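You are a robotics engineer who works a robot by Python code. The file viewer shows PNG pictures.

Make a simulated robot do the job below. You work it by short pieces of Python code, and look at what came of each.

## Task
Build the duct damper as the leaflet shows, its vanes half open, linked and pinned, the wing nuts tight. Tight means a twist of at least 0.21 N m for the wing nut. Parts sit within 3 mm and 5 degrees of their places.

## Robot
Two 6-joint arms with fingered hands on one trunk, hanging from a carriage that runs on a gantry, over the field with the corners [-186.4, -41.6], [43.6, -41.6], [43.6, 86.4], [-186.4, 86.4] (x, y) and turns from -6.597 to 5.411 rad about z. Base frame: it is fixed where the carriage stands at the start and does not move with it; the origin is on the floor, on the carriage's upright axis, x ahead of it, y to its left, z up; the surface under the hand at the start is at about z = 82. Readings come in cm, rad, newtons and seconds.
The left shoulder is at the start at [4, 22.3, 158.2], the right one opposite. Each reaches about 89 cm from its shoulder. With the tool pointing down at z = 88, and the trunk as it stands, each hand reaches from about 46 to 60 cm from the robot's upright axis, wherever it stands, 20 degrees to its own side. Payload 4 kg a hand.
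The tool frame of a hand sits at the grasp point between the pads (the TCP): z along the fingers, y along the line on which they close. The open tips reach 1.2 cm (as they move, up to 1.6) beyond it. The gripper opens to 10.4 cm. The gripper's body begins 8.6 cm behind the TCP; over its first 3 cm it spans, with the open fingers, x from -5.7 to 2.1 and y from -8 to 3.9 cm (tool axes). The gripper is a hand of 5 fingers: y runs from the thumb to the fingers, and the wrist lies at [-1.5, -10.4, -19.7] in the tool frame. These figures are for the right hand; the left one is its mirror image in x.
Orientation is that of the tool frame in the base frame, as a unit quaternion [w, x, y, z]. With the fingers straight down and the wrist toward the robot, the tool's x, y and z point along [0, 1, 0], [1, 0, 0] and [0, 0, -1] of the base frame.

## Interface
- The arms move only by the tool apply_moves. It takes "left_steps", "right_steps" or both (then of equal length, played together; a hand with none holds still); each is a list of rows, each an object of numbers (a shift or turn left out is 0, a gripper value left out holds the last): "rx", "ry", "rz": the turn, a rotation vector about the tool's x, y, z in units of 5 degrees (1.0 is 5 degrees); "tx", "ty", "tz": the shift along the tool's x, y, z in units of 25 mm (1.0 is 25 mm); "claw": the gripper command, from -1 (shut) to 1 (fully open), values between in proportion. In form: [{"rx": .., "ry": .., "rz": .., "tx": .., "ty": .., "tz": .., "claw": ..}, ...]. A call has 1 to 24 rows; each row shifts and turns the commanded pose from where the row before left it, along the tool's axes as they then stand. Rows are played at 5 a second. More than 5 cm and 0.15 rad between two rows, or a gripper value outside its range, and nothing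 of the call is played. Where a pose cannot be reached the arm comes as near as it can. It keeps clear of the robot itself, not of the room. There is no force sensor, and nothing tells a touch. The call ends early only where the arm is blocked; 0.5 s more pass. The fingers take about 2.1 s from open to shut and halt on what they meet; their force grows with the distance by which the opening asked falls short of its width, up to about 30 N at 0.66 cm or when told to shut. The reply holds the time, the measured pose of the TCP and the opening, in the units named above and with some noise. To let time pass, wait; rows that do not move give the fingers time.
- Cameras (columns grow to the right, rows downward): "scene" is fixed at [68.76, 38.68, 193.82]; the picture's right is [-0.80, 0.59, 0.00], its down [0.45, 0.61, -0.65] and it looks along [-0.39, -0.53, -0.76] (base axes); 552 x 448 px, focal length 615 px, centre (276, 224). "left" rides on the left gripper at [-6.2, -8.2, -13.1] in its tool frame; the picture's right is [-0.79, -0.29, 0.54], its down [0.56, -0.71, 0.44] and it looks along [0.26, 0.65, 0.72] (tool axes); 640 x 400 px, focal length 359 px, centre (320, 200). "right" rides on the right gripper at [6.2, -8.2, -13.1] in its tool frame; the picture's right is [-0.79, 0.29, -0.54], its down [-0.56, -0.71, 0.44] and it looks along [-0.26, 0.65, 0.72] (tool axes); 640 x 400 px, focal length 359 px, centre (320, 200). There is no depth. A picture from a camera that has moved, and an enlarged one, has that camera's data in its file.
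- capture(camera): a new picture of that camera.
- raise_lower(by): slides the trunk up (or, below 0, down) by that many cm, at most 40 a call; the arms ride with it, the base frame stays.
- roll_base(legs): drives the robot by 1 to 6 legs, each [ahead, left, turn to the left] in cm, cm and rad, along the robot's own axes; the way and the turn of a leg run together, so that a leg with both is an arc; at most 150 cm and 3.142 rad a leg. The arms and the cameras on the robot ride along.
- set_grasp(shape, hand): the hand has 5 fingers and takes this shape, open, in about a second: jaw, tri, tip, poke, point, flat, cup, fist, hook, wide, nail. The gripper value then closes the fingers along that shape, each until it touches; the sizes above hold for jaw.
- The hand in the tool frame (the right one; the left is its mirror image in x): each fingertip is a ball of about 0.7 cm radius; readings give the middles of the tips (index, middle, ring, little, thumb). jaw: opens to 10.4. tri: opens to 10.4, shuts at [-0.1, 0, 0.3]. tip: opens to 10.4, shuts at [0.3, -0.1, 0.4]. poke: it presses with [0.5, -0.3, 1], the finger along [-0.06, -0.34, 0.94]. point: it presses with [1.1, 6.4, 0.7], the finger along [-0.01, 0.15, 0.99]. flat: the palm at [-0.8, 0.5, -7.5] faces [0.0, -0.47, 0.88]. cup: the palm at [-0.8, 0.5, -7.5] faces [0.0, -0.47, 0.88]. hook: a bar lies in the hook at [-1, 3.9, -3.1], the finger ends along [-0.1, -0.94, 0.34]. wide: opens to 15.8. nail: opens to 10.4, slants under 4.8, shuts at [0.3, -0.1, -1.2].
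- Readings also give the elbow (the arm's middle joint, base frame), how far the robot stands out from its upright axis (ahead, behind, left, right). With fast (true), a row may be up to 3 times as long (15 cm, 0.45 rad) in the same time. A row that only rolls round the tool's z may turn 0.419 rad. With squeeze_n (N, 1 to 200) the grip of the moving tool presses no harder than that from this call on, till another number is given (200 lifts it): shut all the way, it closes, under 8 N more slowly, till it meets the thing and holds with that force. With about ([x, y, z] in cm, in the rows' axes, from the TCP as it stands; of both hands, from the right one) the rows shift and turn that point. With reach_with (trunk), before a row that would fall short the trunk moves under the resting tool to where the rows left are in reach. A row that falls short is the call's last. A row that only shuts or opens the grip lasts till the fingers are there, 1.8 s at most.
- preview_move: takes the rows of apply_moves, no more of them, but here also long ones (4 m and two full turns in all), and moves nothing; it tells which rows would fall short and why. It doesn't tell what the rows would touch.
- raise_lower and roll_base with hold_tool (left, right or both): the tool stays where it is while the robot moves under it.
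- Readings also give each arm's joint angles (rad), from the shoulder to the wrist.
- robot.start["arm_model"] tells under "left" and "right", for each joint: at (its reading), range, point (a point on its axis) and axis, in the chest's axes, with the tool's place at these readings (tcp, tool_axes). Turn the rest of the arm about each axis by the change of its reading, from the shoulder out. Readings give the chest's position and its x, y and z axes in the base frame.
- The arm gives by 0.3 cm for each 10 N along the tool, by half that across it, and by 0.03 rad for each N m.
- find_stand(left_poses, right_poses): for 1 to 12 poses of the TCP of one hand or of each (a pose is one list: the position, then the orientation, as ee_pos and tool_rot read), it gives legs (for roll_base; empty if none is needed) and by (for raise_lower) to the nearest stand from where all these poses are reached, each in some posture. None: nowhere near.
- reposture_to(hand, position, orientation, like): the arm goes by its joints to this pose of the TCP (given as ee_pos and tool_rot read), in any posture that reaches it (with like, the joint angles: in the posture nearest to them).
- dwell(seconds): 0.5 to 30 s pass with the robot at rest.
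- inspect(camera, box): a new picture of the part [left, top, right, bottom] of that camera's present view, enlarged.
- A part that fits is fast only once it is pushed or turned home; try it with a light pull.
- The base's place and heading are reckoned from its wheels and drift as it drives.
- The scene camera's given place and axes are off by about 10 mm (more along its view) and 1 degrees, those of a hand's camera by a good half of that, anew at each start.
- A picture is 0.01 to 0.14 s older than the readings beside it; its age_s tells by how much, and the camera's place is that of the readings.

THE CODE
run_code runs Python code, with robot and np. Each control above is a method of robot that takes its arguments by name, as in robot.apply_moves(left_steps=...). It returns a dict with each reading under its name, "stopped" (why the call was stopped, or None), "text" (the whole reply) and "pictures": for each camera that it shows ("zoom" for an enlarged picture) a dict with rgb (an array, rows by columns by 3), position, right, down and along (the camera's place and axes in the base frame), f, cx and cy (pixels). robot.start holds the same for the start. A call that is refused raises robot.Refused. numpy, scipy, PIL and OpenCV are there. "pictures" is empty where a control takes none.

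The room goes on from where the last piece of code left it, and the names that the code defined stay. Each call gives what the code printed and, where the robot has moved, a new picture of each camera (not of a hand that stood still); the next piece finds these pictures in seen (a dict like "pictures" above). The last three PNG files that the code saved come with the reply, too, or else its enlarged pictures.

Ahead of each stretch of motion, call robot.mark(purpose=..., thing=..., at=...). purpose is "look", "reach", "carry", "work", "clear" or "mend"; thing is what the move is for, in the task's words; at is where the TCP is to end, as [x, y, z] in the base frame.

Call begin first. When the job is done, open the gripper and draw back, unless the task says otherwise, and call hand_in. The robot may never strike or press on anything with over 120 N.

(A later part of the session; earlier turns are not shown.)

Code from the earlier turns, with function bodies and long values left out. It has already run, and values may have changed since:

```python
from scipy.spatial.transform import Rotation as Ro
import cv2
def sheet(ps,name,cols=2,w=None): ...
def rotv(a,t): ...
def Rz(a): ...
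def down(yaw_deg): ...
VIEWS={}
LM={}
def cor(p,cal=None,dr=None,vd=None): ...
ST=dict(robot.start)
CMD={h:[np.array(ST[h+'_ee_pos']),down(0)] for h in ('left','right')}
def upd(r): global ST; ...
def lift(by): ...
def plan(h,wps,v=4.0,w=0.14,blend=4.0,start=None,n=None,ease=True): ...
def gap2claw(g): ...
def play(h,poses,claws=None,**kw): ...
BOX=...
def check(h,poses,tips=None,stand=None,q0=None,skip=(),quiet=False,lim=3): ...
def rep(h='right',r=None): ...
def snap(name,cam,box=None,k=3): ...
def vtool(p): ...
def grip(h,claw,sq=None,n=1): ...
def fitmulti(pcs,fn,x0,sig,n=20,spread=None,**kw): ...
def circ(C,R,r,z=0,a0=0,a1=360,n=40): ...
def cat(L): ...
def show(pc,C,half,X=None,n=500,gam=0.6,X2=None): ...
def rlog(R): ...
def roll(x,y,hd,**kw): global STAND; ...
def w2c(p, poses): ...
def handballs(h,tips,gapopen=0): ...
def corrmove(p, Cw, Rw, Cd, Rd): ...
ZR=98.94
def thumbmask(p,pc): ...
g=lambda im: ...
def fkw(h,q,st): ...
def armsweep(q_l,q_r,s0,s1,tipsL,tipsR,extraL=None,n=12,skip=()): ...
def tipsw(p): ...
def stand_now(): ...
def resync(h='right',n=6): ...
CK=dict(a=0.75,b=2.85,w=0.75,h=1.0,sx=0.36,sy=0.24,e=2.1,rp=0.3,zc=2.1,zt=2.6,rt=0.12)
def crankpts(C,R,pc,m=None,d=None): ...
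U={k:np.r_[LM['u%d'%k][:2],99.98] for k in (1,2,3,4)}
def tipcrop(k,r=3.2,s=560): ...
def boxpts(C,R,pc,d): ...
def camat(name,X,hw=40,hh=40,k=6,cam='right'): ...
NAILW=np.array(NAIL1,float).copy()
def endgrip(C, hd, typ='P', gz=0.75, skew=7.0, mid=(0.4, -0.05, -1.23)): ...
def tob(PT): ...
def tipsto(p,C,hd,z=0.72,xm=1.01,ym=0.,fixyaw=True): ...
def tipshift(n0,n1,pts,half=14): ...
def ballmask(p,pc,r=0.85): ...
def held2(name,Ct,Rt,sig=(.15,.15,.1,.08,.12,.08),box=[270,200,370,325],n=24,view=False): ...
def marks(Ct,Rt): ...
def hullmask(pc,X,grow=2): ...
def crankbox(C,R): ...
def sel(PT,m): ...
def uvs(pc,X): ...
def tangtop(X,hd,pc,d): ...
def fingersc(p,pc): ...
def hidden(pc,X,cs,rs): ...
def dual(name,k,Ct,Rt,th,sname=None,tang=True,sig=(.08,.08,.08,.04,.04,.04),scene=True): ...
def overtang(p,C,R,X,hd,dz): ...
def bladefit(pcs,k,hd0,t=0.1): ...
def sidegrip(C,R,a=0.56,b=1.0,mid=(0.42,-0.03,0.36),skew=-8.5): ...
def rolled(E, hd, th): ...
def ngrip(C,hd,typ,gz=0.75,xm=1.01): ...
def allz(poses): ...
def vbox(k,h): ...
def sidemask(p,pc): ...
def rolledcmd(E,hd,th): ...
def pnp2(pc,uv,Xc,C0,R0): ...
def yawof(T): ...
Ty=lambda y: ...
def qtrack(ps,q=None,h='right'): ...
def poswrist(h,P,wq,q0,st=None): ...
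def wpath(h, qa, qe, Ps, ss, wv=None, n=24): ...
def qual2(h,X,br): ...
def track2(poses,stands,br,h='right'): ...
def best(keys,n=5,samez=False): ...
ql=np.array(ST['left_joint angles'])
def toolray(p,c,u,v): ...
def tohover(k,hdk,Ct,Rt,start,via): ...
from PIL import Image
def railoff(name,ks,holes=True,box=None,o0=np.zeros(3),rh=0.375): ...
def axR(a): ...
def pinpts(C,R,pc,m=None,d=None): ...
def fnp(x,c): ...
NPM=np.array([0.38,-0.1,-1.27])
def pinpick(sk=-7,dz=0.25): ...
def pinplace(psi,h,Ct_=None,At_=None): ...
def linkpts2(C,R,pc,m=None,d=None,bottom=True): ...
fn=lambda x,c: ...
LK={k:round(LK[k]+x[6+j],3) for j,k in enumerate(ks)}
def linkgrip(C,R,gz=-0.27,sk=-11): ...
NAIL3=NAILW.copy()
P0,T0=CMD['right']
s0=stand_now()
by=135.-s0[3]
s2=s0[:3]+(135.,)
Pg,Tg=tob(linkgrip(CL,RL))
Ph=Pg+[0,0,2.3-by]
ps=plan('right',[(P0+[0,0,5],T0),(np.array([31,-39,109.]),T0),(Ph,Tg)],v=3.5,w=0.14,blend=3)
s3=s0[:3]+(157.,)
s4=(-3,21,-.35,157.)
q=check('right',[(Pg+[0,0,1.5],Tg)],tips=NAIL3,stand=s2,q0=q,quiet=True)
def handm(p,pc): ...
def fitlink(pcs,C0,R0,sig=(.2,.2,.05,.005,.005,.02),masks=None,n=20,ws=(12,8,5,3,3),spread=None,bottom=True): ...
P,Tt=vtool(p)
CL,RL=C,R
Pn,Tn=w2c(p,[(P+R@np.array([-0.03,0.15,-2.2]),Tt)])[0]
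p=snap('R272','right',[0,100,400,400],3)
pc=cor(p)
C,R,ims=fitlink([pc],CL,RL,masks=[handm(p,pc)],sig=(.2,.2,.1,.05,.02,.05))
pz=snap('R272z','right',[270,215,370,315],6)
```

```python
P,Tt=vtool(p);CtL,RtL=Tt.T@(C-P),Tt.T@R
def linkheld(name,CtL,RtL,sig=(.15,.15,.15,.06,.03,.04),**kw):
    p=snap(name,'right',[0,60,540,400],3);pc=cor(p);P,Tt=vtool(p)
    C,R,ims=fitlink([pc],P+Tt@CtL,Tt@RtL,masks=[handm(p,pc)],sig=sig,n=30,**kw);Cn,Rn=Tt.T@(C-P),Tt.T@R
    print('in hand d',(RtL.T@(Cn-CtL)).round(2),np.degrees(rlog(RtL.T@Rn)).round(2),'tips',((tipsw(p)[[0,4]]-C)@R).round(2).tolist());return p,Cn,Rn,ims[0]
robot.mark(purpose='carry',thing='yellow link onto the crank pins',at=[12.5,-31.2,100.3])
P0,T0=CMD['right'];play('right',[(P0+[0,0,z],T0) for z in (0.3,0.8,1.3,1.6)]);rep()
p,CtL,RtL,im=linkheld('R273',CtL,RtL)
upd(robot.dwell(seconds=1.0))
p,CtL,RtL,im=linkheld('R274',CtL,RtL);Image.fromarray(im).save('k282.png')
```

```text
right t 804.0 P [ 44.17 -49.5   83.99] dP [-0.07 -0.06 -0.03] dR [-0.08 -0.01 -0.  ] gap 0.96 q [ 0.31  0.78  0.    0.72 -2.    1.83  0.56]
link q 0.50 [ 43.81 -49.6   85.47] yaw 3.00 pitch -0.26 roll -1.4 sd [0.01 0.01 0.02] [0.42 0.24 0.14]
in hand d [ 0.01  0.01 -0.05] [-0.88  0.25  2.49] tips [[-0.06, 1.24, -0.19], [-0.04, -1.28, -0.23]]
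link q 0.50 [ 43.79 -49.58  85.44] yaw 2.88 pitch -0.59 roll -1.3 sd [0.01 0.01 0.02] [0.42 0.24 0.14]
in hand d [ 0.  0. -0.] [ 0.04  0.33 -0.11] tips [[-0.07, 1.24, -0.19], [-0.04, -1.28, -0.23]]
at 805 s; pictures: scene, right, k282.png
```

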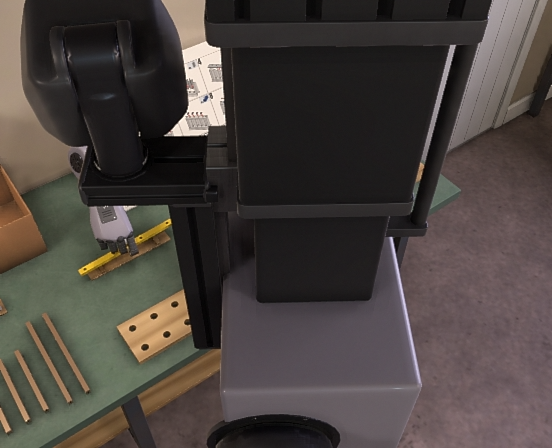

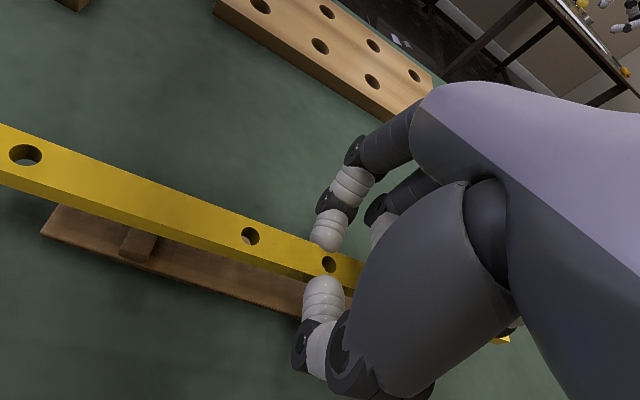

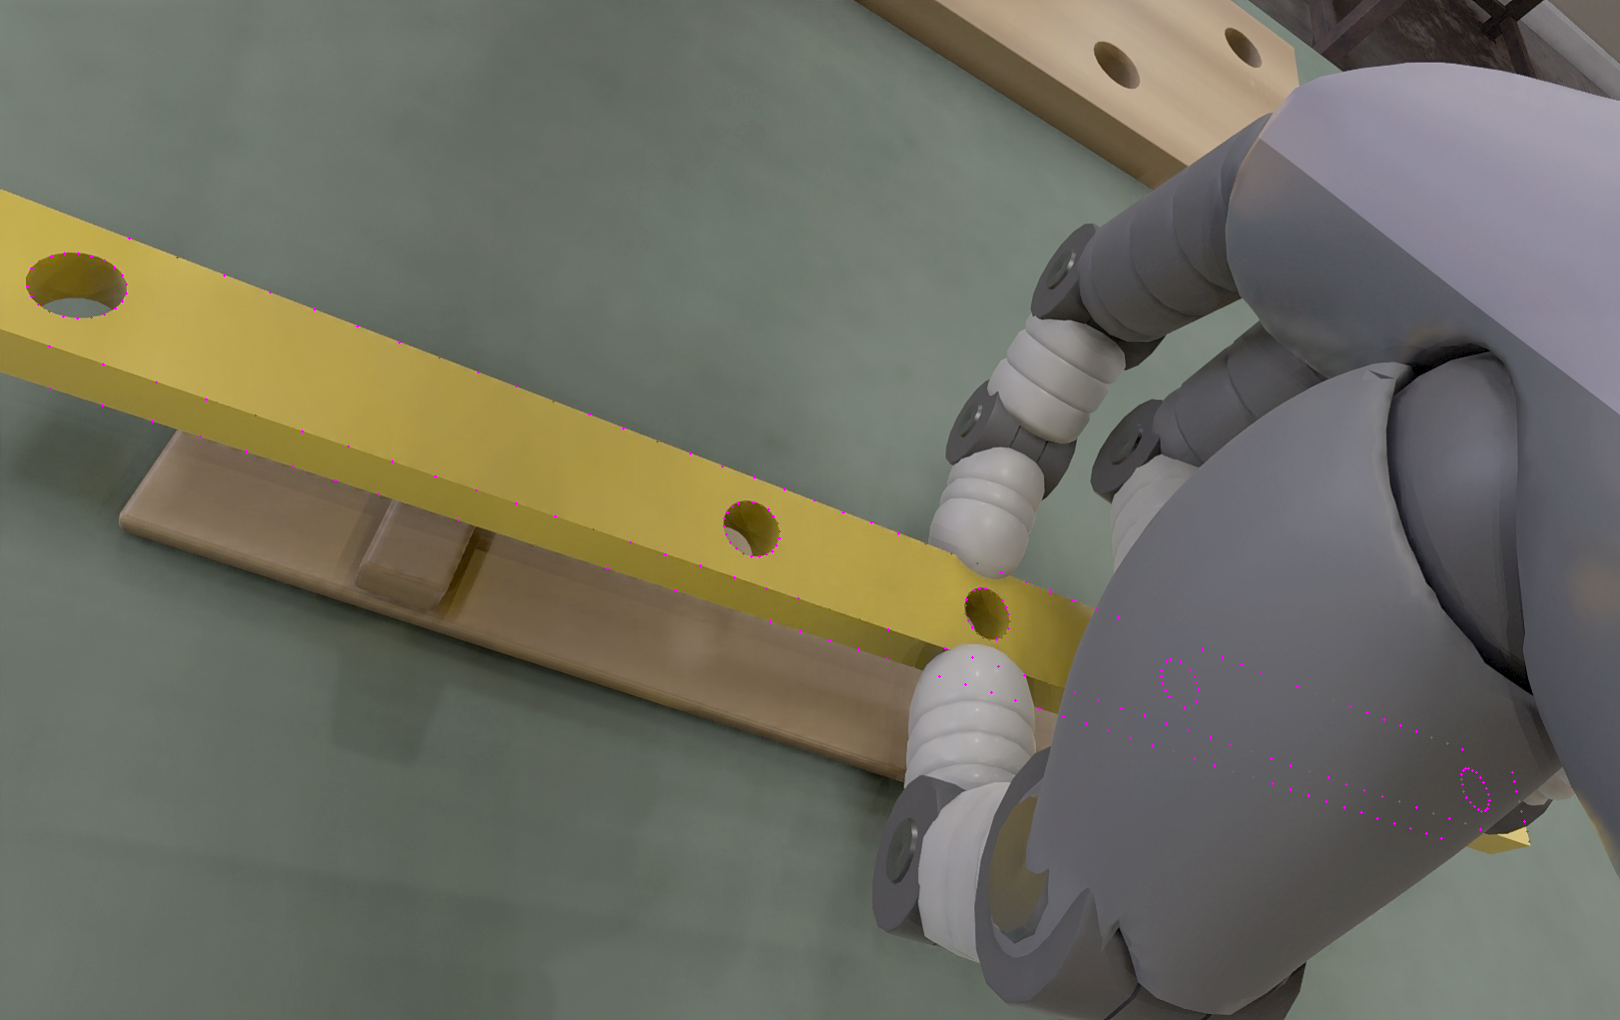

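```python
lift(21.5);roll(-3,21,-0.35);resync('right');rep()
p,CtL,RtL,im=linkheld('R275',CtL,RtL,sig=(.15,.15,.15,.06,.08,.05));Image.fromarray(im).save('k283.png')
```

```text
stand 17 [ -3.13  21.09  -0.35 156.27] [-3.56, 21.0, -0.35]
resync [ 0.1  -0.   -0.07] [-0.05  0.08 -0.04] sd [0.01 0.04 0.02]
right t 811.1 P [ 12.47 -38.24 105.47] dP [-0.01 -0.04  0.02] dR [-0.05  0.02  0.04] gap 0.91 q [ 0.3   0.79  0.    0.73 -1.99  1.84  0.57]
link q 0.50 [ 12.1  -38.52 106.9 ] yaw 14.37 pitch 0.93 roll 1.1 sd [0.01 0.01 0.01] [0.43 0.16 0.08]
in hand d [-0.05 -0.04 -0.04] [ 2.45 -1.64 -2.64] tips [[-0.08, 1.27, -0.2], [0.04, -1.3, -0.17]]
at 811 s; pictures: scene, right, left, k283.png
```

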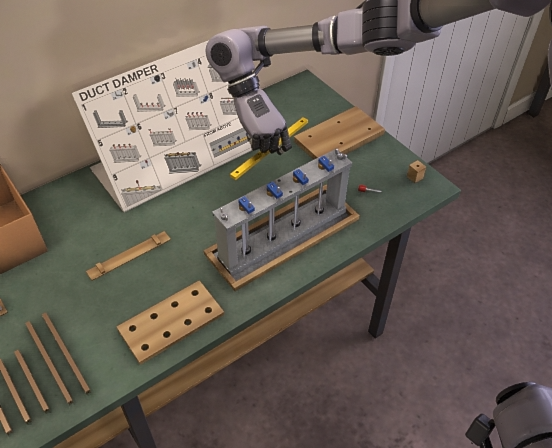

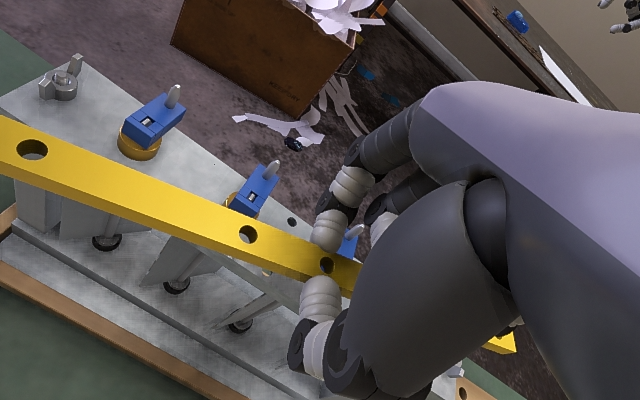

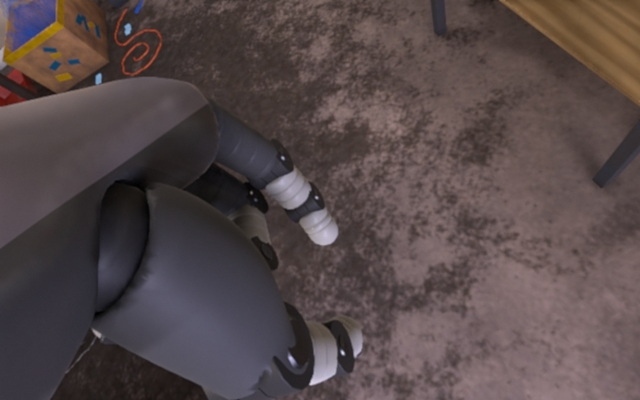

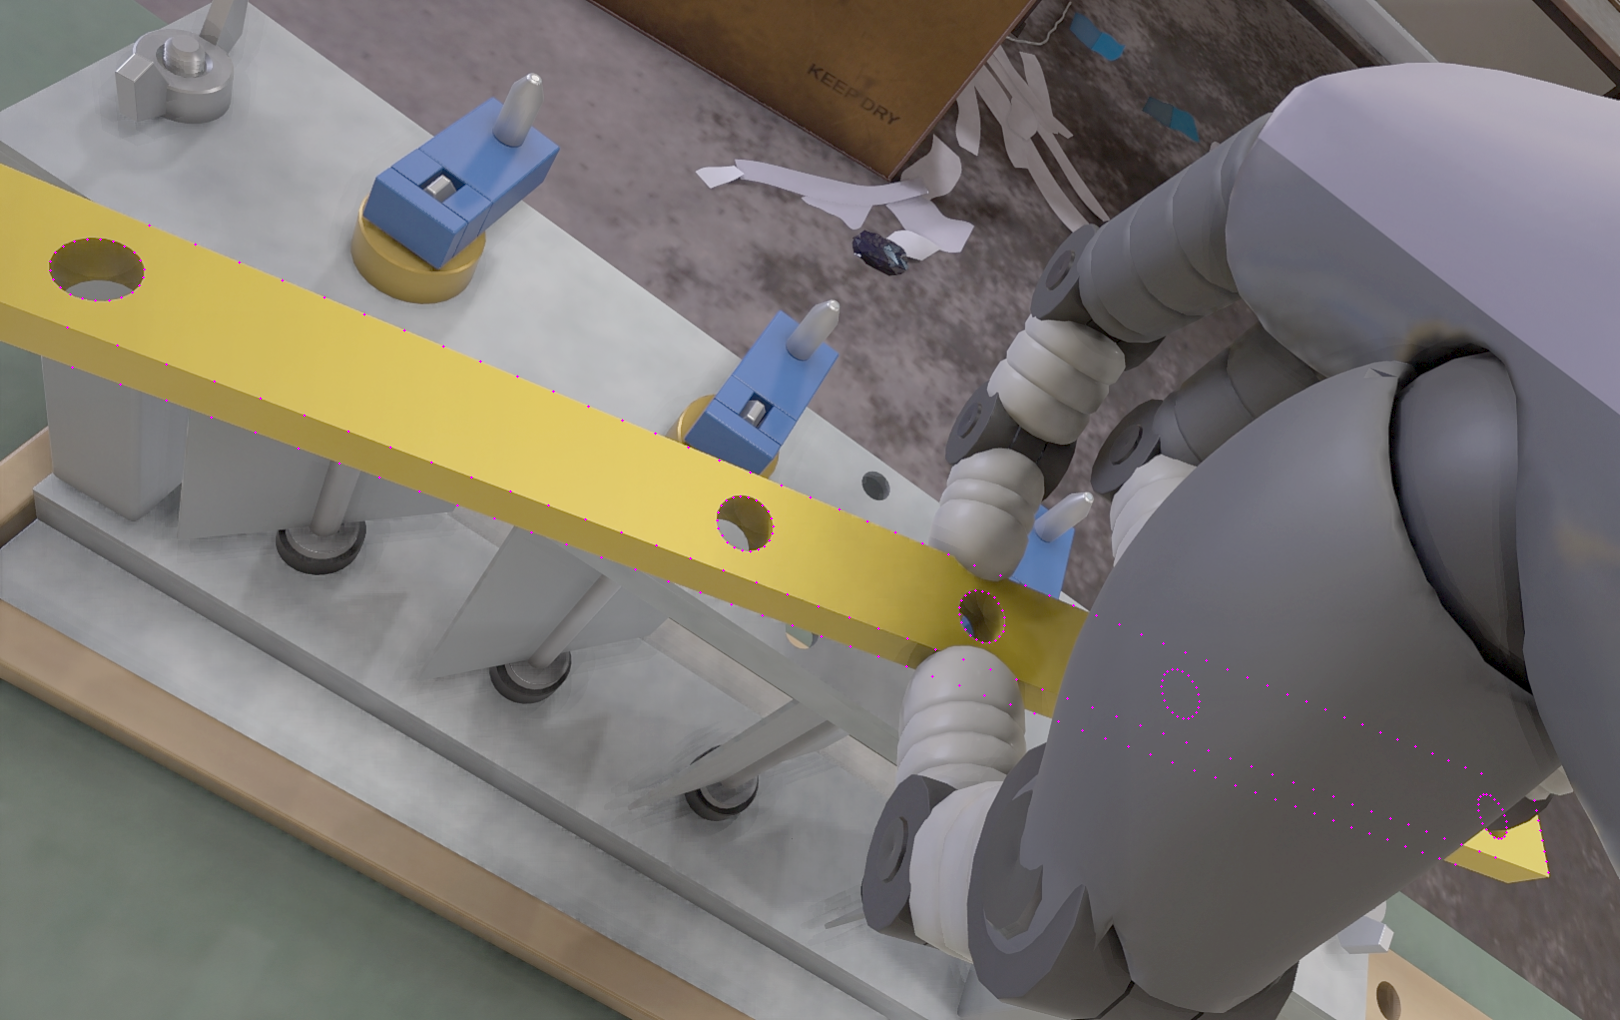

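```python
sv=snap('S276','scene',[225,140,345,225],6);cs=cor(sv);ph=snap('R276','right',[90,60,380,270],5);ch=cor(ph)
oh,im=railoff('R276',(4,),holes=False,o0=np.zeros(3));
os_={}
def fitcr(k,pcs,offs,hd0=90,masks=None):
    C0=U[k].copy();R0=Rz(np.radians(hd0));ds={id(c):R0.T@(c['position']-C0) for c in pcs}
    pose=lambda x:(C0+x[:3],R0@Ro.from_rotvec(x[3:6]).as_matrix())
    def fn(x,c):
        i=[j for j,a in enumerate(pcs) if a is c][0];C,R=pose(x);return crankpts(C+offs[i],R,c,d=ds[id(c)])
    S=[.08,.08,.04,.03,.03,.06];x,q,sd=fitmulti(pcs,fn,np.zeros(6),S,n=20,spread=np.array(S)*.5,masks=masks,gmin=0.006,ws=(8,5,3,3));C,R=pose(x);tip=C+R@[CK['e'],0,CK['zt']]
    print('crank',k,'q %.2f'%q,'d',x[:3],'roll/pitch/yaw',np.degrees(x[3:]).round(1),'tip',tip)
    return C,R,tip,[show(c,C+R@[1,0,1]+o,2.8,fn(x,c)[0],400) for c,o in zip(pcs,offs)]
osc,im2=railoff('S276',(1,2,3,4),o0=np.array([-.07,.05,0]))
ohh,im3=railoff('R276',(4,3),holes=False);print(ohh)
Image.fromarray(im2).save('k284.png');Image.fromarray(im3).save('k285.png')
```

```text
railoff q 1.00 [-0.06 -0.13  0.01] [0.04 0.09 0.14]
railoff q 0.83 [-0.06  0.02 -0.01] [0.07 0.09 0.12]
railoff q 0.60 [-0.07 -0.12 -0.  ] [0.01 0.03 0.05]
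[-0.07 -0.12 -0.  ]
at 811 s; pictures: k284.png, k285.png
```

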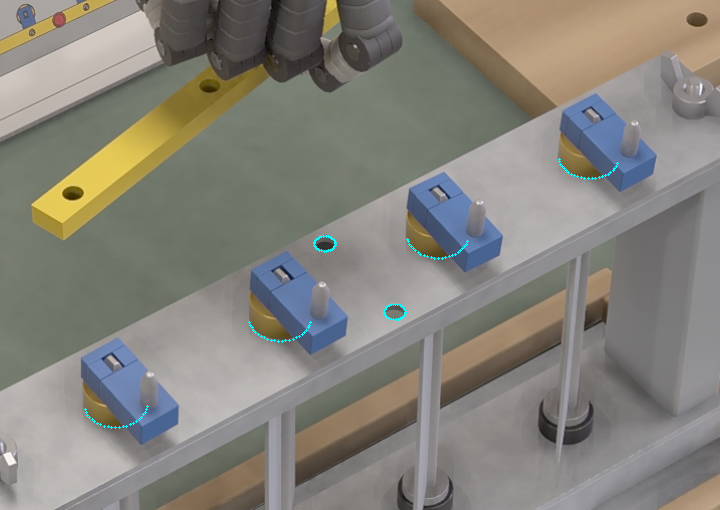

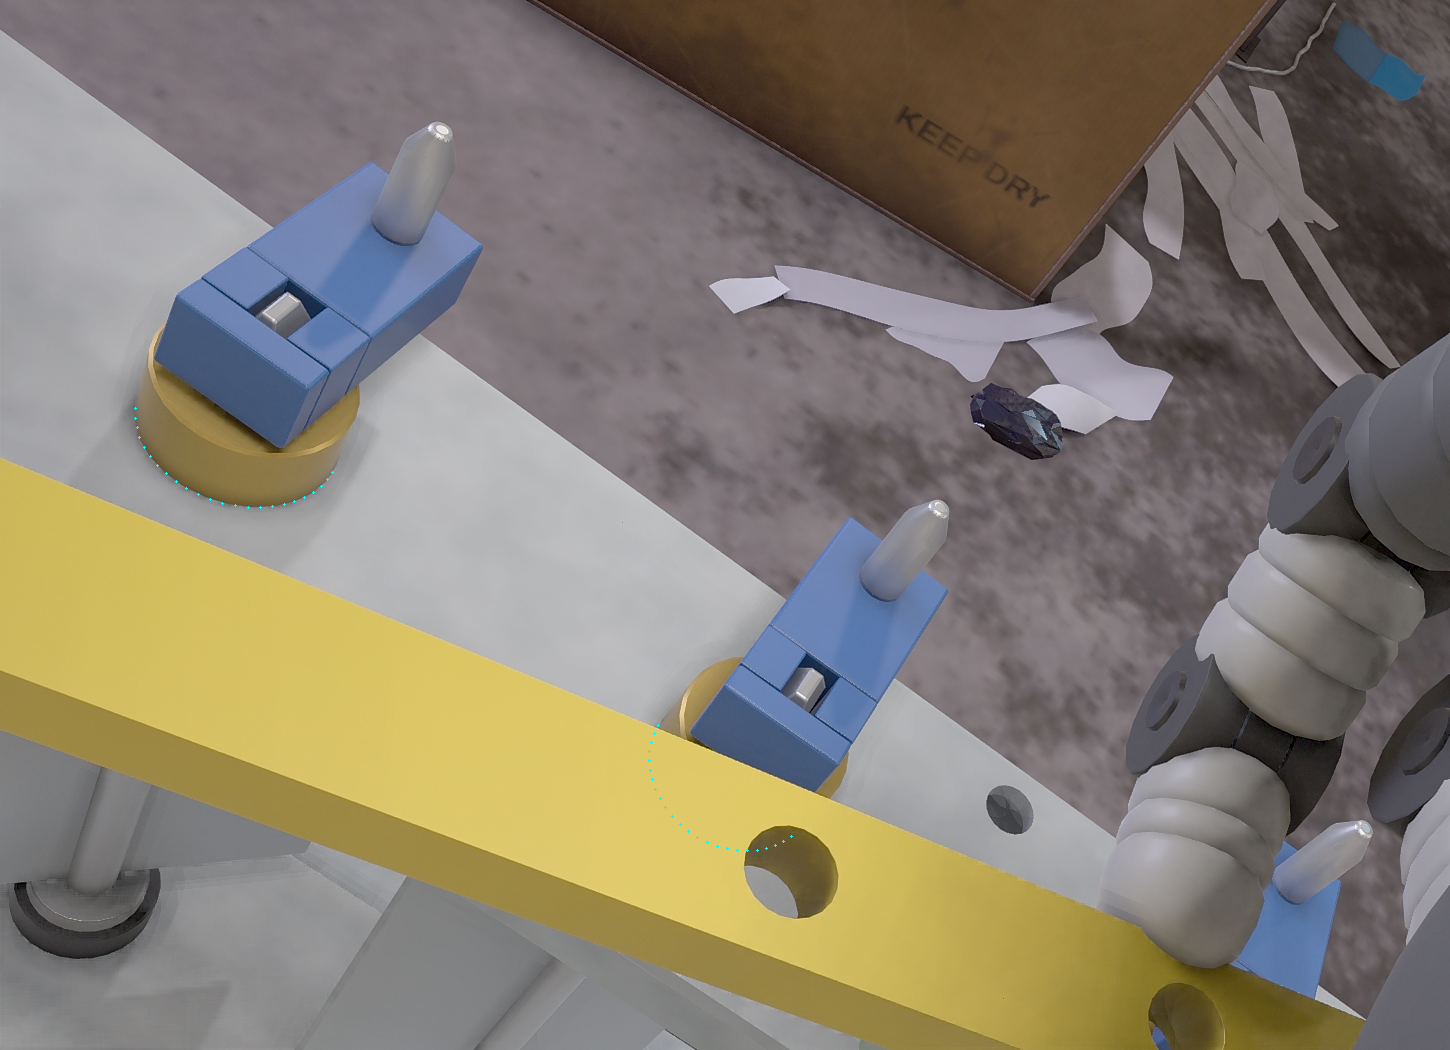

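```python
osc=np.array([-.06,.02,0]);ohh=np.array([-.07,-.12,0]);ims=[];TIPS={};CRP={}
c266=cor(VIEWS['R269w'])
for k in (1,2,3,4):
    pcs=[cs]+([ch] if k>2 else []);C,R,tip,im=fitcr(k,pcs,[osc,ohh]);TIPS[k]=tip;CRP[k]=(C,R);ims+=im
Image.fromarray(np.vstack([np.hstack(ims[:3]),np.hstack(ims[3:])])).save('k286.png')
sb=snap('S276b','scene',[205,160,365,275],6);ims=[]
for k in (1,2,3,4):
    h,im=bladefit([cor(sb)],k,45);ims+=[cv2.resize(im[0],(450,450))]
Image.fromarray(np.hstack(ims)).save('k287.png')
```

```text
crank 1 q 0.87 d [ 0.04 -0.04  0.  ] roll/pitch/yaw [-0.5  3.1  0.2] tip [ 22.62 -31.22 102.52]
crank 2 q 0.94 d [-0.1  -0.04  0.02] roll/pitch/yaw [-1.   3.6  0.3] tip [ 15.46 -31.19 102.52]
crank 3 q 0.74 d [ 0.03 -0.01  0.05] roll/pitch/yaw [-1.   3.1 -1. ] tip [  8.63 -31.17 102.56]
crank 4 q 0.73 d [-0.01  0.    0.03] roll/pitch/yaw [-0.2  2.8 -0.9] tip [  1.62 -31.16 102.56]
blade 1 q 0.71 hd 46.9 sd 0.2 [-0.   -0.04]
blade 2 q 0.88 hd 47.2 sd 0.5 [-0.    0.01]
blade 3 q 0.92 hd 43.6 sd 0.5 [-0.1   0.07]
blade 4 q 0.83 hd 44.6 sd 0.6 [-0.04  0.04]
at 811 s; pictures: k286.png, k287.png
```

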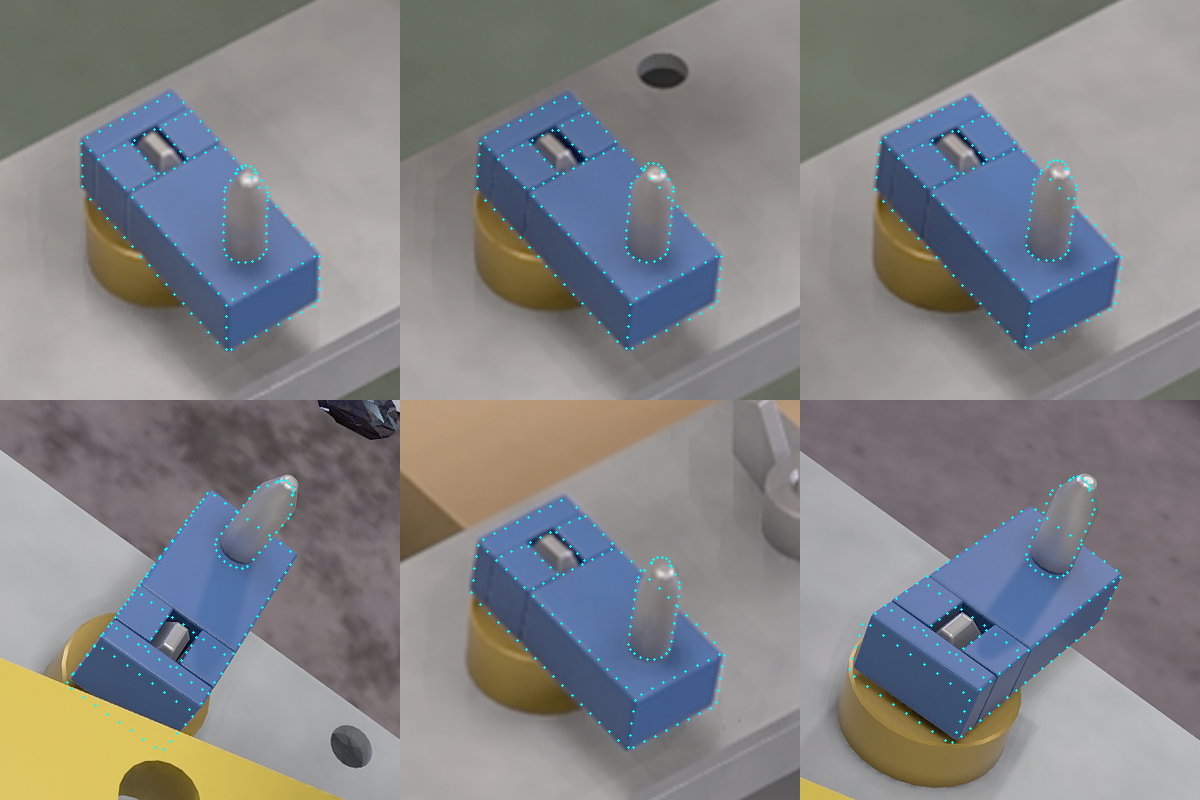

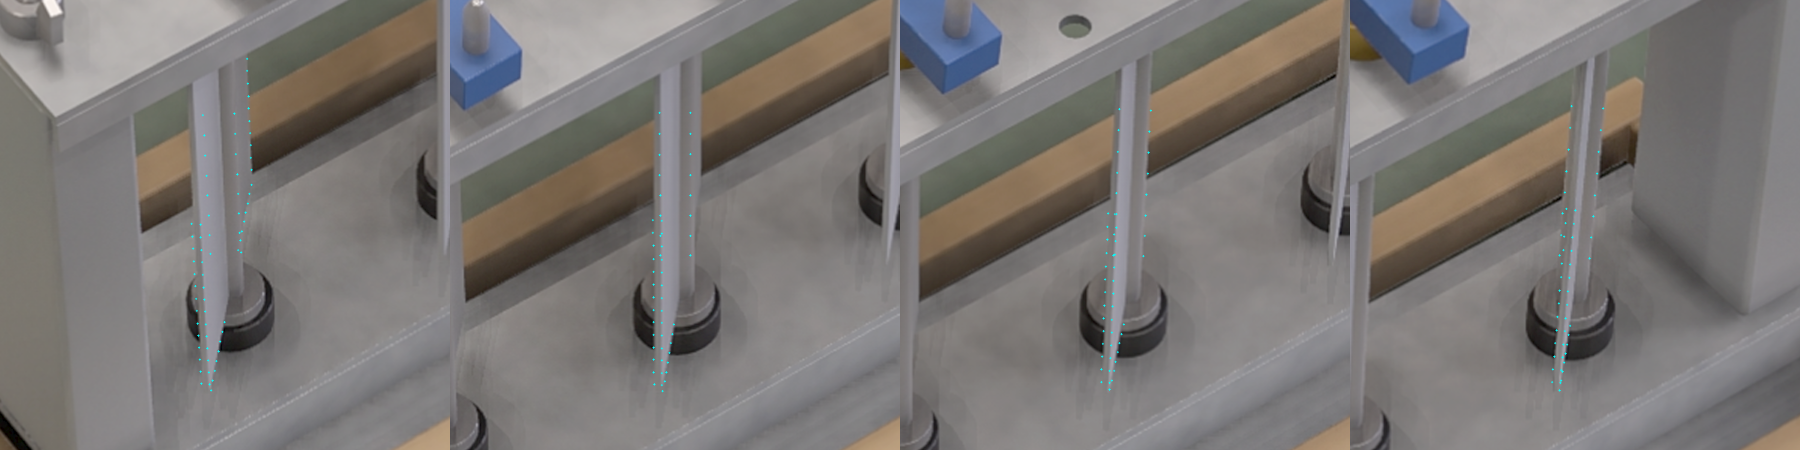

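```python
LT=np.array([12.05,-31.19,102.55+0.778]);RLT=Rz(np.radians(-0.15))
p=VIEWS['R275'];P,Tt=vtool(p);C,R=P+Tt@CtL,Tt@RtL
Pn,Tn=corrmove(p,C,R,LT+ohh+[0,0,0.45],RLT)
ps=plan('right',[(Pn+[0,-1.5,2.0],Tn),(Pn+[0,0,0.8],Tn),(Pn,Tn)],v=1.5,w=0.06,blend=1.5);check('right',ps)
play('right',ps);rep()
p,CtL,RtL,im=linkheld('R277',CtL,RtL,sig=(.15,.15,.15,.06,.05,.05));Image.fromarray(im).save('k288.png')
sv=snap('S277','scene',[225,135,345,220],6);Image.fromarray(cv2.resize(g(sv['rgb']),None,fx=1.6,fy=1.6,interpolation=cv2.INTER_CUBIC)).save('k289.png')
```

```text
rows 8 ikerr 0.01 maxdq 0.09 qend [ 0.01  0.76  0.    1.05 -1.76  1.59  0.96] min|q6| 1.59 margin 0.19(j6) [(1.7, 'pinT2', 'f2', 7), (2.5, 'pinT3', 'tip0', 7), (2.7, 'crankT3', 'tip0', 7), (2.9, 'crankT2', 'tip4', 7)]
right t 813.2 P [ 12.45 -31.04 102.35] dP [0.05 0.08 0.03] dR [0.17 0.   0.23] gap 0.9 q [ 0.02  0.76  0.    1.05 -1.76  1.59  0.95]
link q 0.17 [ 12.12 -31.29 103.76] yaw 1.29 pitch 0.70 roll 0.7 sd [0.01 0.02 0.03] [1.16 0.33 0.21]
in hand d [ 0.08 -0.09 -0.03] [ 0.54 -0.66  1.25] tips [[-0.13, 1.36, -0.18], [0.03, -1.18, -0.07]]
at 813 s; pictures: scene, right, k288.png, k289.png
```

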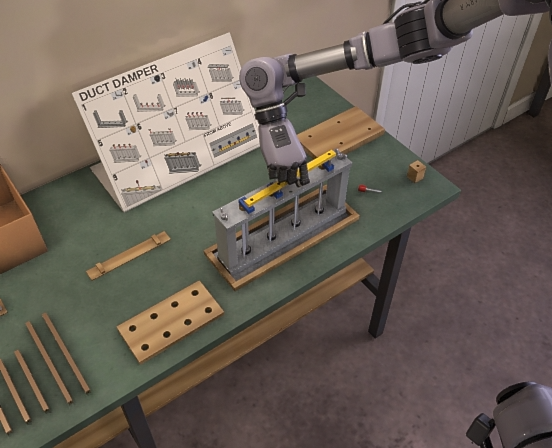

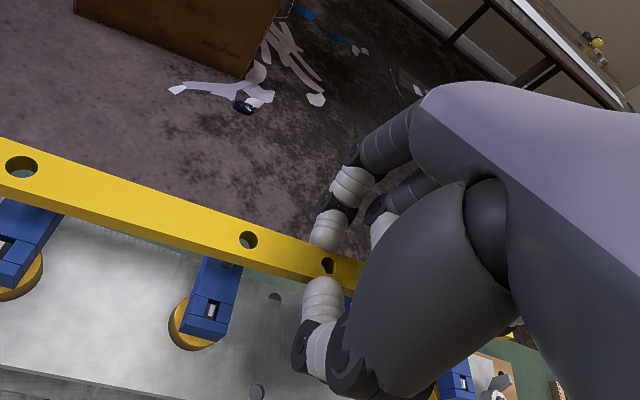

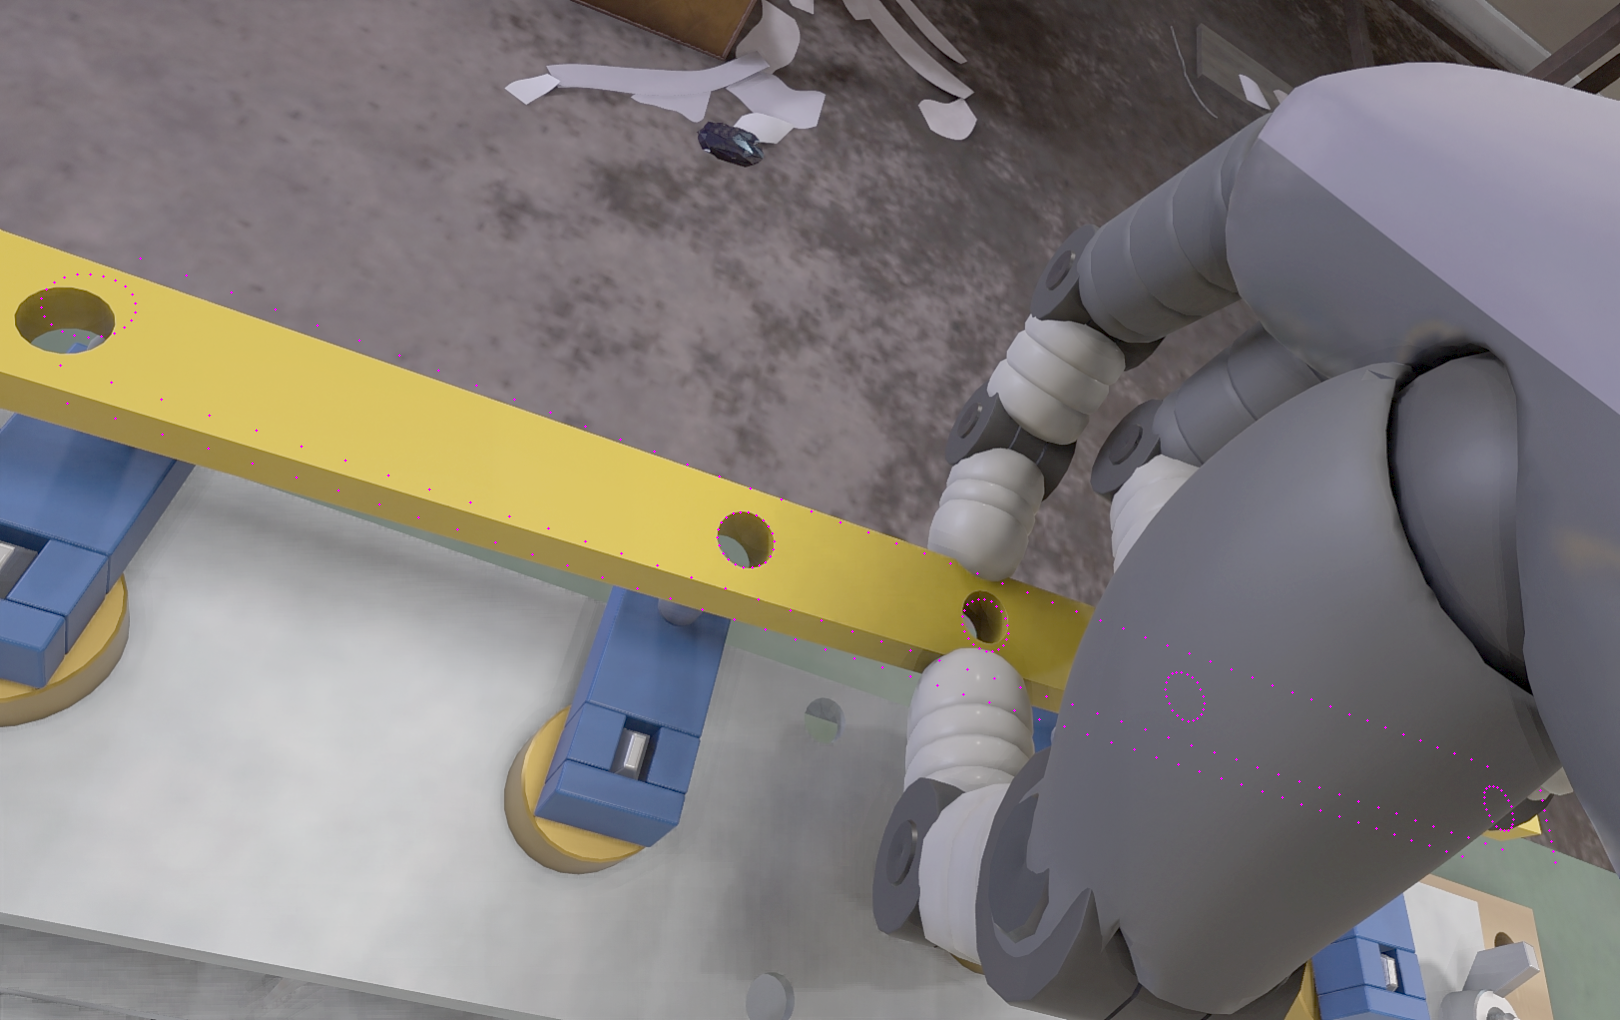

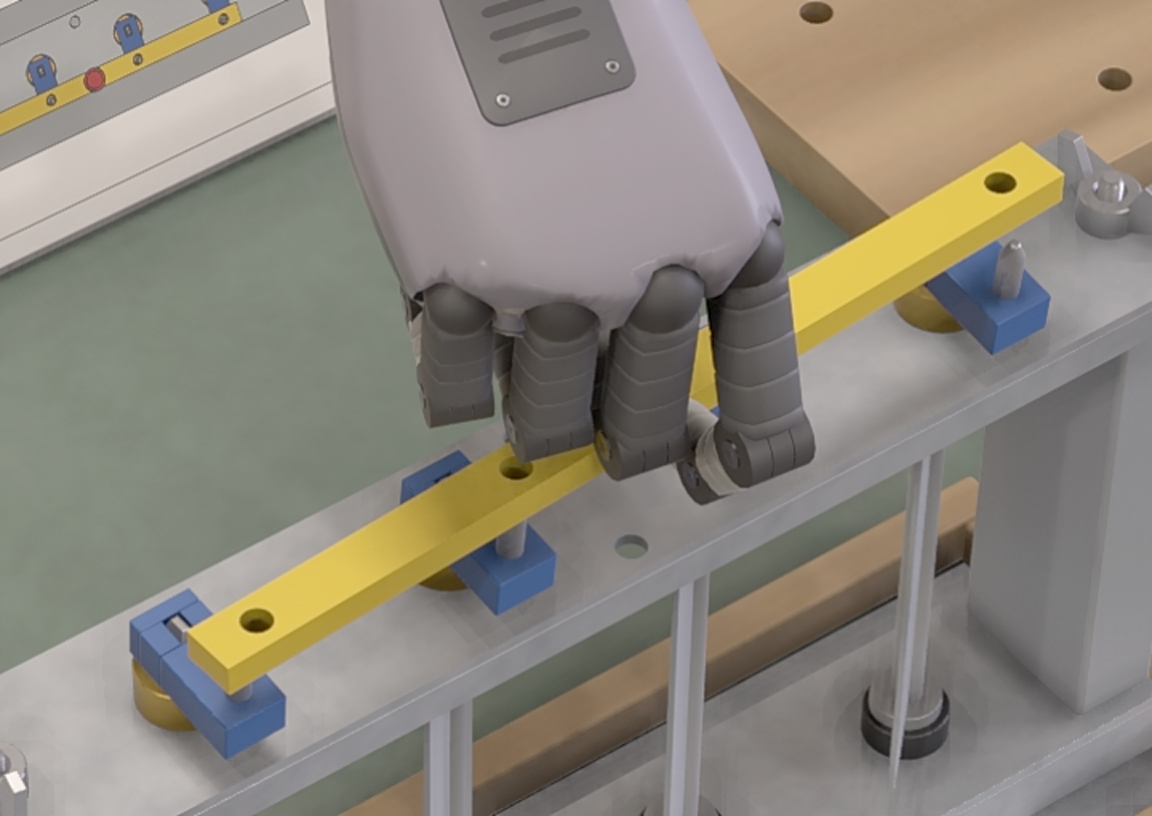

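```python
def linkdual(name,CtL,RtL,yaws=(0,1.5,3,-1.5,-3),newview=True,show_=True):
    p=snap(name,'right',[0,60,540,400],3) if newview else VIEWS[name];pc=cor(p);P,Tt=vtool(p);sv=snap('S'+name[1:],'scene',[225,135,345,220],6) if newview else VIEWS['S'+name[1:]];cs=cor(sv)
    hm=handm(p,pc);best_=None;C0,R0=P+Tt@CtL,Tt@RtL;d0=R0.T@(pc['position']-C0)
    for y in yaws:
        R1=Rz(np.radians(y))@R0;pose=lambda x:(C0+x[:3],Ro.from_rotvec(x[3:]).as_matrix()@R1);fn=lambda x,c:linkpts2(*pose(x),c,d=d0)
        S=np.array([.12,.12,.12,.04,.03,.02]);x,q,sd=fitmulti([pc],fn,np.zeros(6),S,n=8,spread=S*.4,masks=[hm],gmin=0.008,ws=(14,8,5,3,3))
        if best_ is None or q>best_[0]: best_=(q,)+pose(x)
    _,C0,R0=best_
    # joint fit: link pose in the world, view offsets from the crank bodies and rail holes
    HB=np.array([P+Tt@b for b,r,n in handballs('right',p['tips'])]);HR=np.array([r+.15 for b,r,n in handballs('right',p['tips'])]);pcs=[pc,cs];I=np.eye(3)
    def parts(x,c,i):
        oh=x[6:9];o=oh if i==0 else np.r_[x[9:11],0];C=C0+x[:3]-oh;R=Ro.from_rotvec(x[3:6]).as_matrix()@R0
        L=[linkpts2(C+o,R,c,d=R0.T@(c['position']-C0))]+[circ(np.r_[LM[u][:2],ZR]+o,I,.375,0,n=24) for u in('u5','u6')]
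        for k in ((3,4) if i==0 else (1,2,4)):
            Ub=np.r_[U[k][:2],ZR];a=np.degrees(np.arctan2(*(c['position']-Ub)[1::-1]));L+=[circ(Ub+o,I,1.09,0.02,a-80,a+(60 if i==0 else 10),16)]
        return cat(L)
    x0=np.r_[np.zeros(6),ohh,osc[:2]];keep=[];nl=len(linkpts2(C0,R0,pc)[0]);box=[C0+R0@[a*LK['hl'],b*LK['hw'],z] for a in(-1,1) for b in(-1,1) for z in(0,-LK['th'])]
    for i,c in enumerate(pcs):
        X=parts(x0,c,i)[0];m=~hm(uvs(c,X)) if i==0 else ~hidden(c,X,HB,HR);m[nl:]&=~hullmask(c,box,3)(uvs(c,X[nl:]));keep.append(m)
    fn=lambda x,c:sel(parts(x,c,0 if c is pc else 1),keep[0 if c is pc else 1])
    S=np.array([.1,.1,.1,.03,.02,.02,.15,.15,.1,.03,.03]);x,q,sd=fitmulti(pcs,fn,x0,S,n=12,spread=S*.3,gmin=0.008,ws=(8,5,3,3))
    C=C0+x[:3];R=Ro.from_rotvec(x[3:6]).as_matrix()@R0;oh=x[6:9];Cw=C-oh
    print('q %.2f'%q,'link',Cw,'yaw %.2f pitch %.2f roll %.1f'%(np.degrees(np.arctan2(R[1,0],R[0,0])),np.degrees(np.arcsin(R[2,0])),np.degrees(np.arcsin(R[2,1]))),'oh',oh,'os',x[9:11],'in hand',np.degrees(rlog(RtL.T@Tt.T@R)).round(2),'tips',p['tips'][[0,4]].tolist())
    print(' pin tips - hole bottoms',[(TIPS[k]-(Cw+R@[xh,0,-LK['th']])).round(2).tolist() for k,xh in ((1,10.5),(2,3.5),(3,-3.5),(4,-10.5))]);ims=[]
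    for c,sc in zip(pcs,(0.6,1.2)):
        im=cv2.resize(g(c['rgb']),None,fx=sc,fy=sc,interpolation=cv2.INTER_AREA if sc<1 else cv2.INTER_CUBIC)
        for u,v in uvs(c,fn(x,c)[0]): cv2.circle(im,(int(round((u+.5)*sc-.5)),int(round((v+.5)*sc-.5))),1,(255,0,255),-1)
        ims.append(im)
    Image.fromarray(np.hstack(ims)).save('k'+name+'.png');return p,C,R,oh
p,C,R,oh=linkdual('R278',CtL,RtL)
print(np.abs(VIEWS['R278']['rgb'].astype(float)-VIEWS['R277']['rgb']).mean())
```

```text
q 0.89 link [ 12.1  -31.16 103.82] yaw 3.56 pitch 0.03 roll 0.5 oh [-0.01 -0.05 -0.01] os [-0.05  0.03] in hand [-0.26  0.7   2.26] tips [[0.69, 1.03, -1.22], [-0.02, -1.41, -1.35]]
 pin tips - hole bottoms [[0.04, -0.72, -0.52], [-0.13, -0.25, -0.52], [0.03, 0.2, -0.47], [0.01, 0.65, -0.47]]
4.699481360445413
at 813 s; pictures: kR278.png
```

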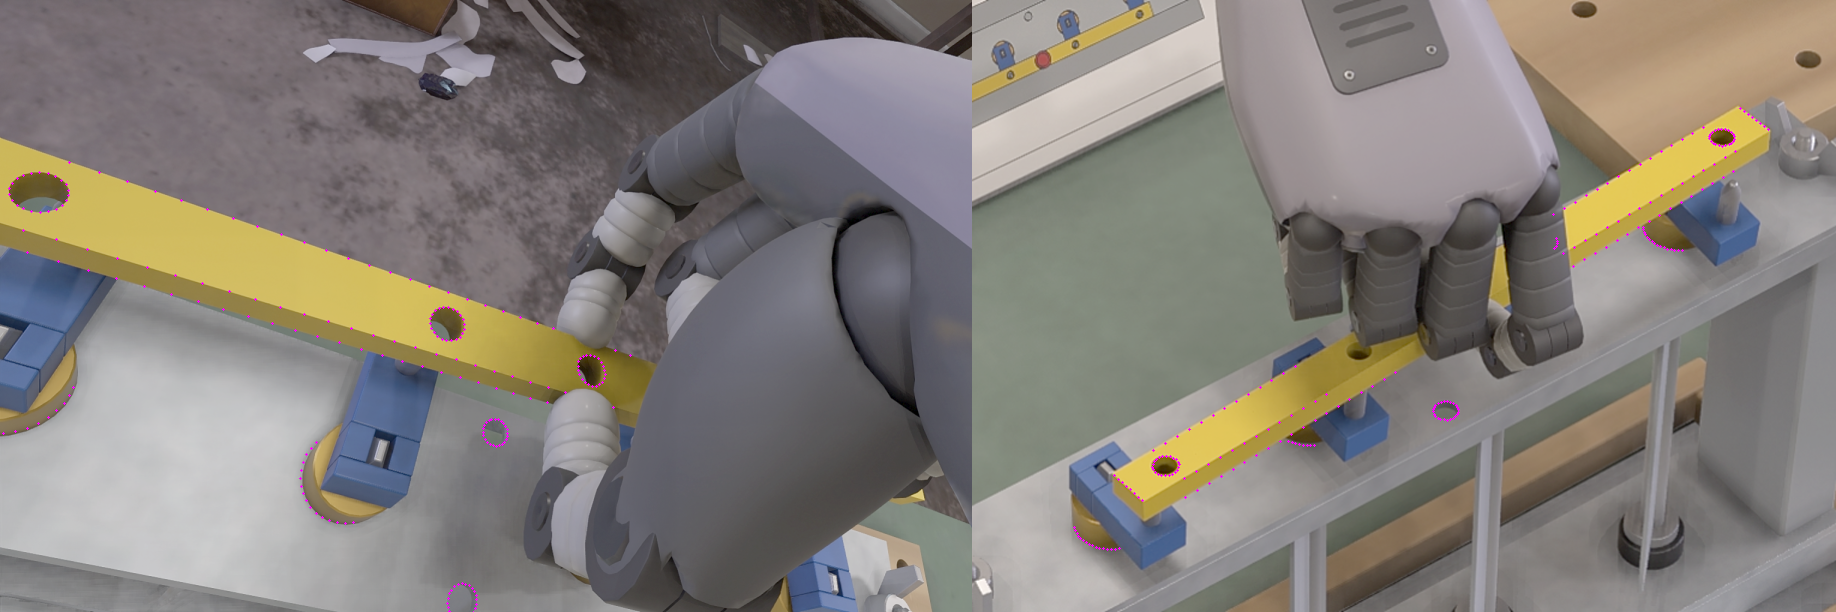

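```python
P,Tt=vtool(p);CtL,RtL=Tt.T@(C-P),Tt.T@R
Pn,Tn=corrmove(p,C,R,LT+oh+[0,0,0.25],RLT)
play('right',plan('right',[(Pn,Tn)],v=0.5,w=0.016));rep()
p,C,R,oh=linkdual('R279',CtL,RtL)
```

```text
right t 814.7 P [ 12.44 -31.21 102.13] dP [ 0.08 -0.03  0.06] dR [ 0.18 -0.03  0.18] gap 0.9 q [-0.01  0.77  0.    1.06 -1.73  1.54  1.  ]
q 0.91 link [ 12.04 -31.28 103.55] yaw -0.21 pitch 0.09 roll 0.1 oh [ 0.03 -0.08  0.05] os [-0.06  0.05] in hand [ 0.09 -0.06 -0.  ] tips [[0.69, 1.03, -1.22], [-0.02, -1.41, -1.35]]
 pin tips - hole bottoms [[0.08, 0.1, -0.27], [-0.08, 0.1, -0.26], [0.09, 0.09, -0.21], [0.08, 0.08, -0.2]]
at 815 s; pictures: scene, right, kR279.png
```

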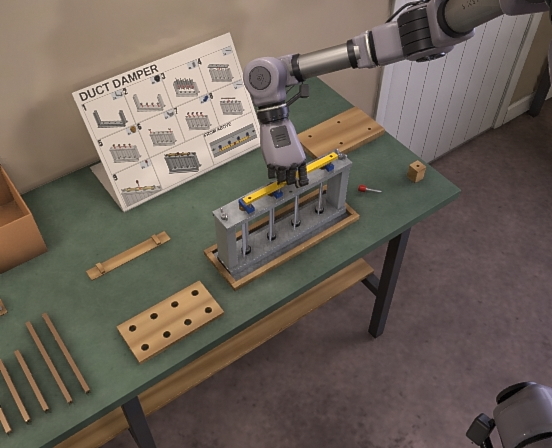

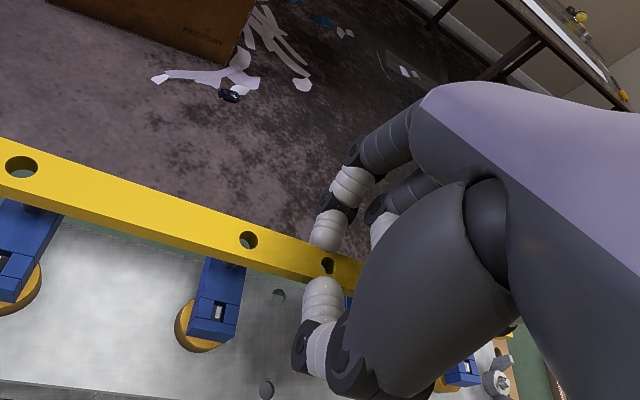

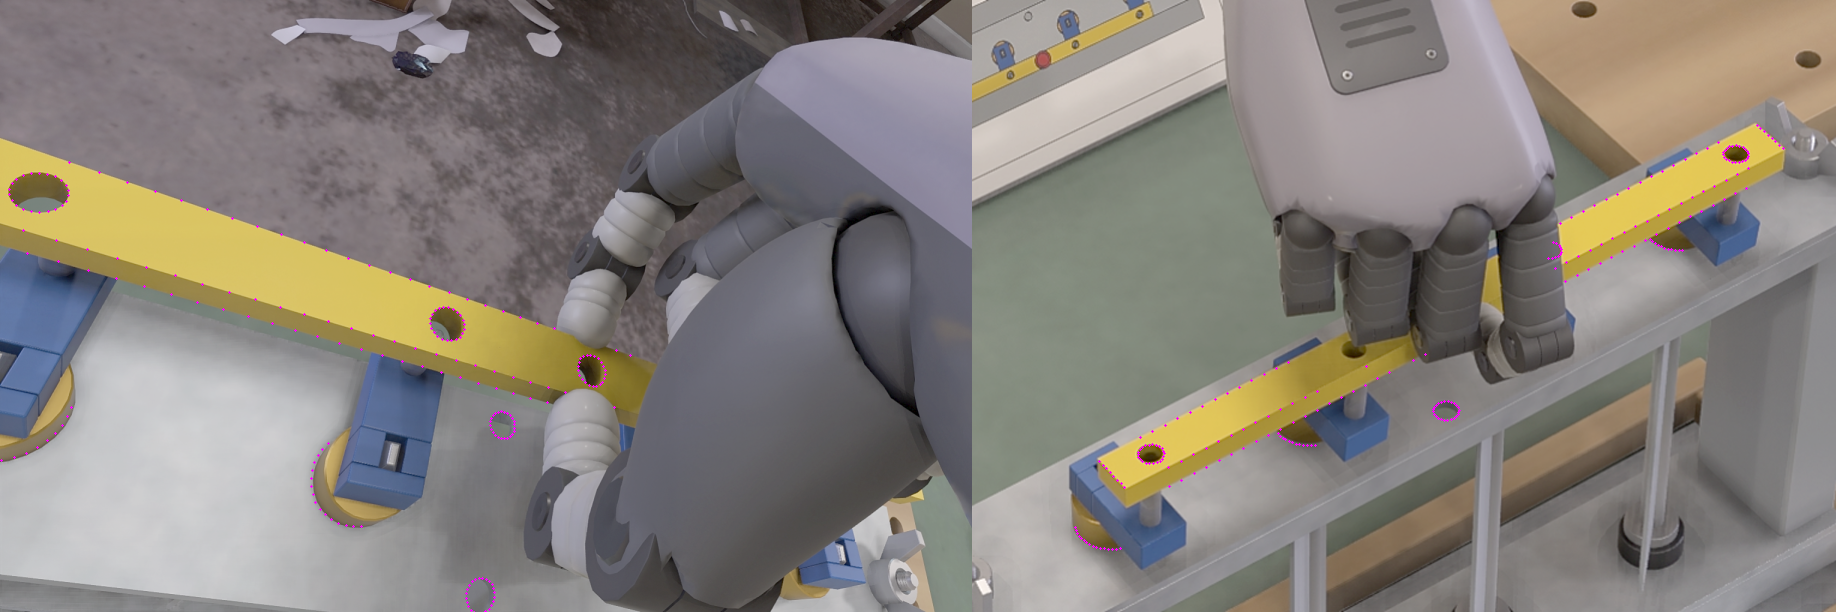

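```python
P,Tt=vtool(p);CtL,RtL=Tt.T@(C-P),Tt.T@R
play('right',[corrmove(p,C,R,LT+oh+[0,0,dz],RLT) for dz in (0.12,-0.05,-0.22,-0.4,-0.6)]);rep()
p,C,R,oh=linkdual('R280',CtL,RtL,yaws=(0,1.5,-1.5))
```

```text
right t 815.9 P [ 12.31 -31.16 101.27] dP [-0.07 -0.06  0.02] dR [0.   0.22 0.17] gap 0.9 q [-0.    0.76  0.    1.04 -1.75  1.54  0.98]
q 0.93 link [ 12.01 -31.23 102.74] yaw -0.85 pitch -1.77 roll 0.2 oh [-0.06 -0.05  0.01] os [-0.05  0.04] in hand [ 0.36  1.52 -0.7 ] tips [[0.69, 1.03, -1.22], [0.08, -1.44, -1.33]]
 pin tips - hole bottoms [[0.14, 0.17, 0.89], [-0.02, 0.1, 0.67], [0.15, 0.01, 0.5], [0.14, -0.08, 0.28]]
at 816 s; pictures: scene, right, kR280.png
```

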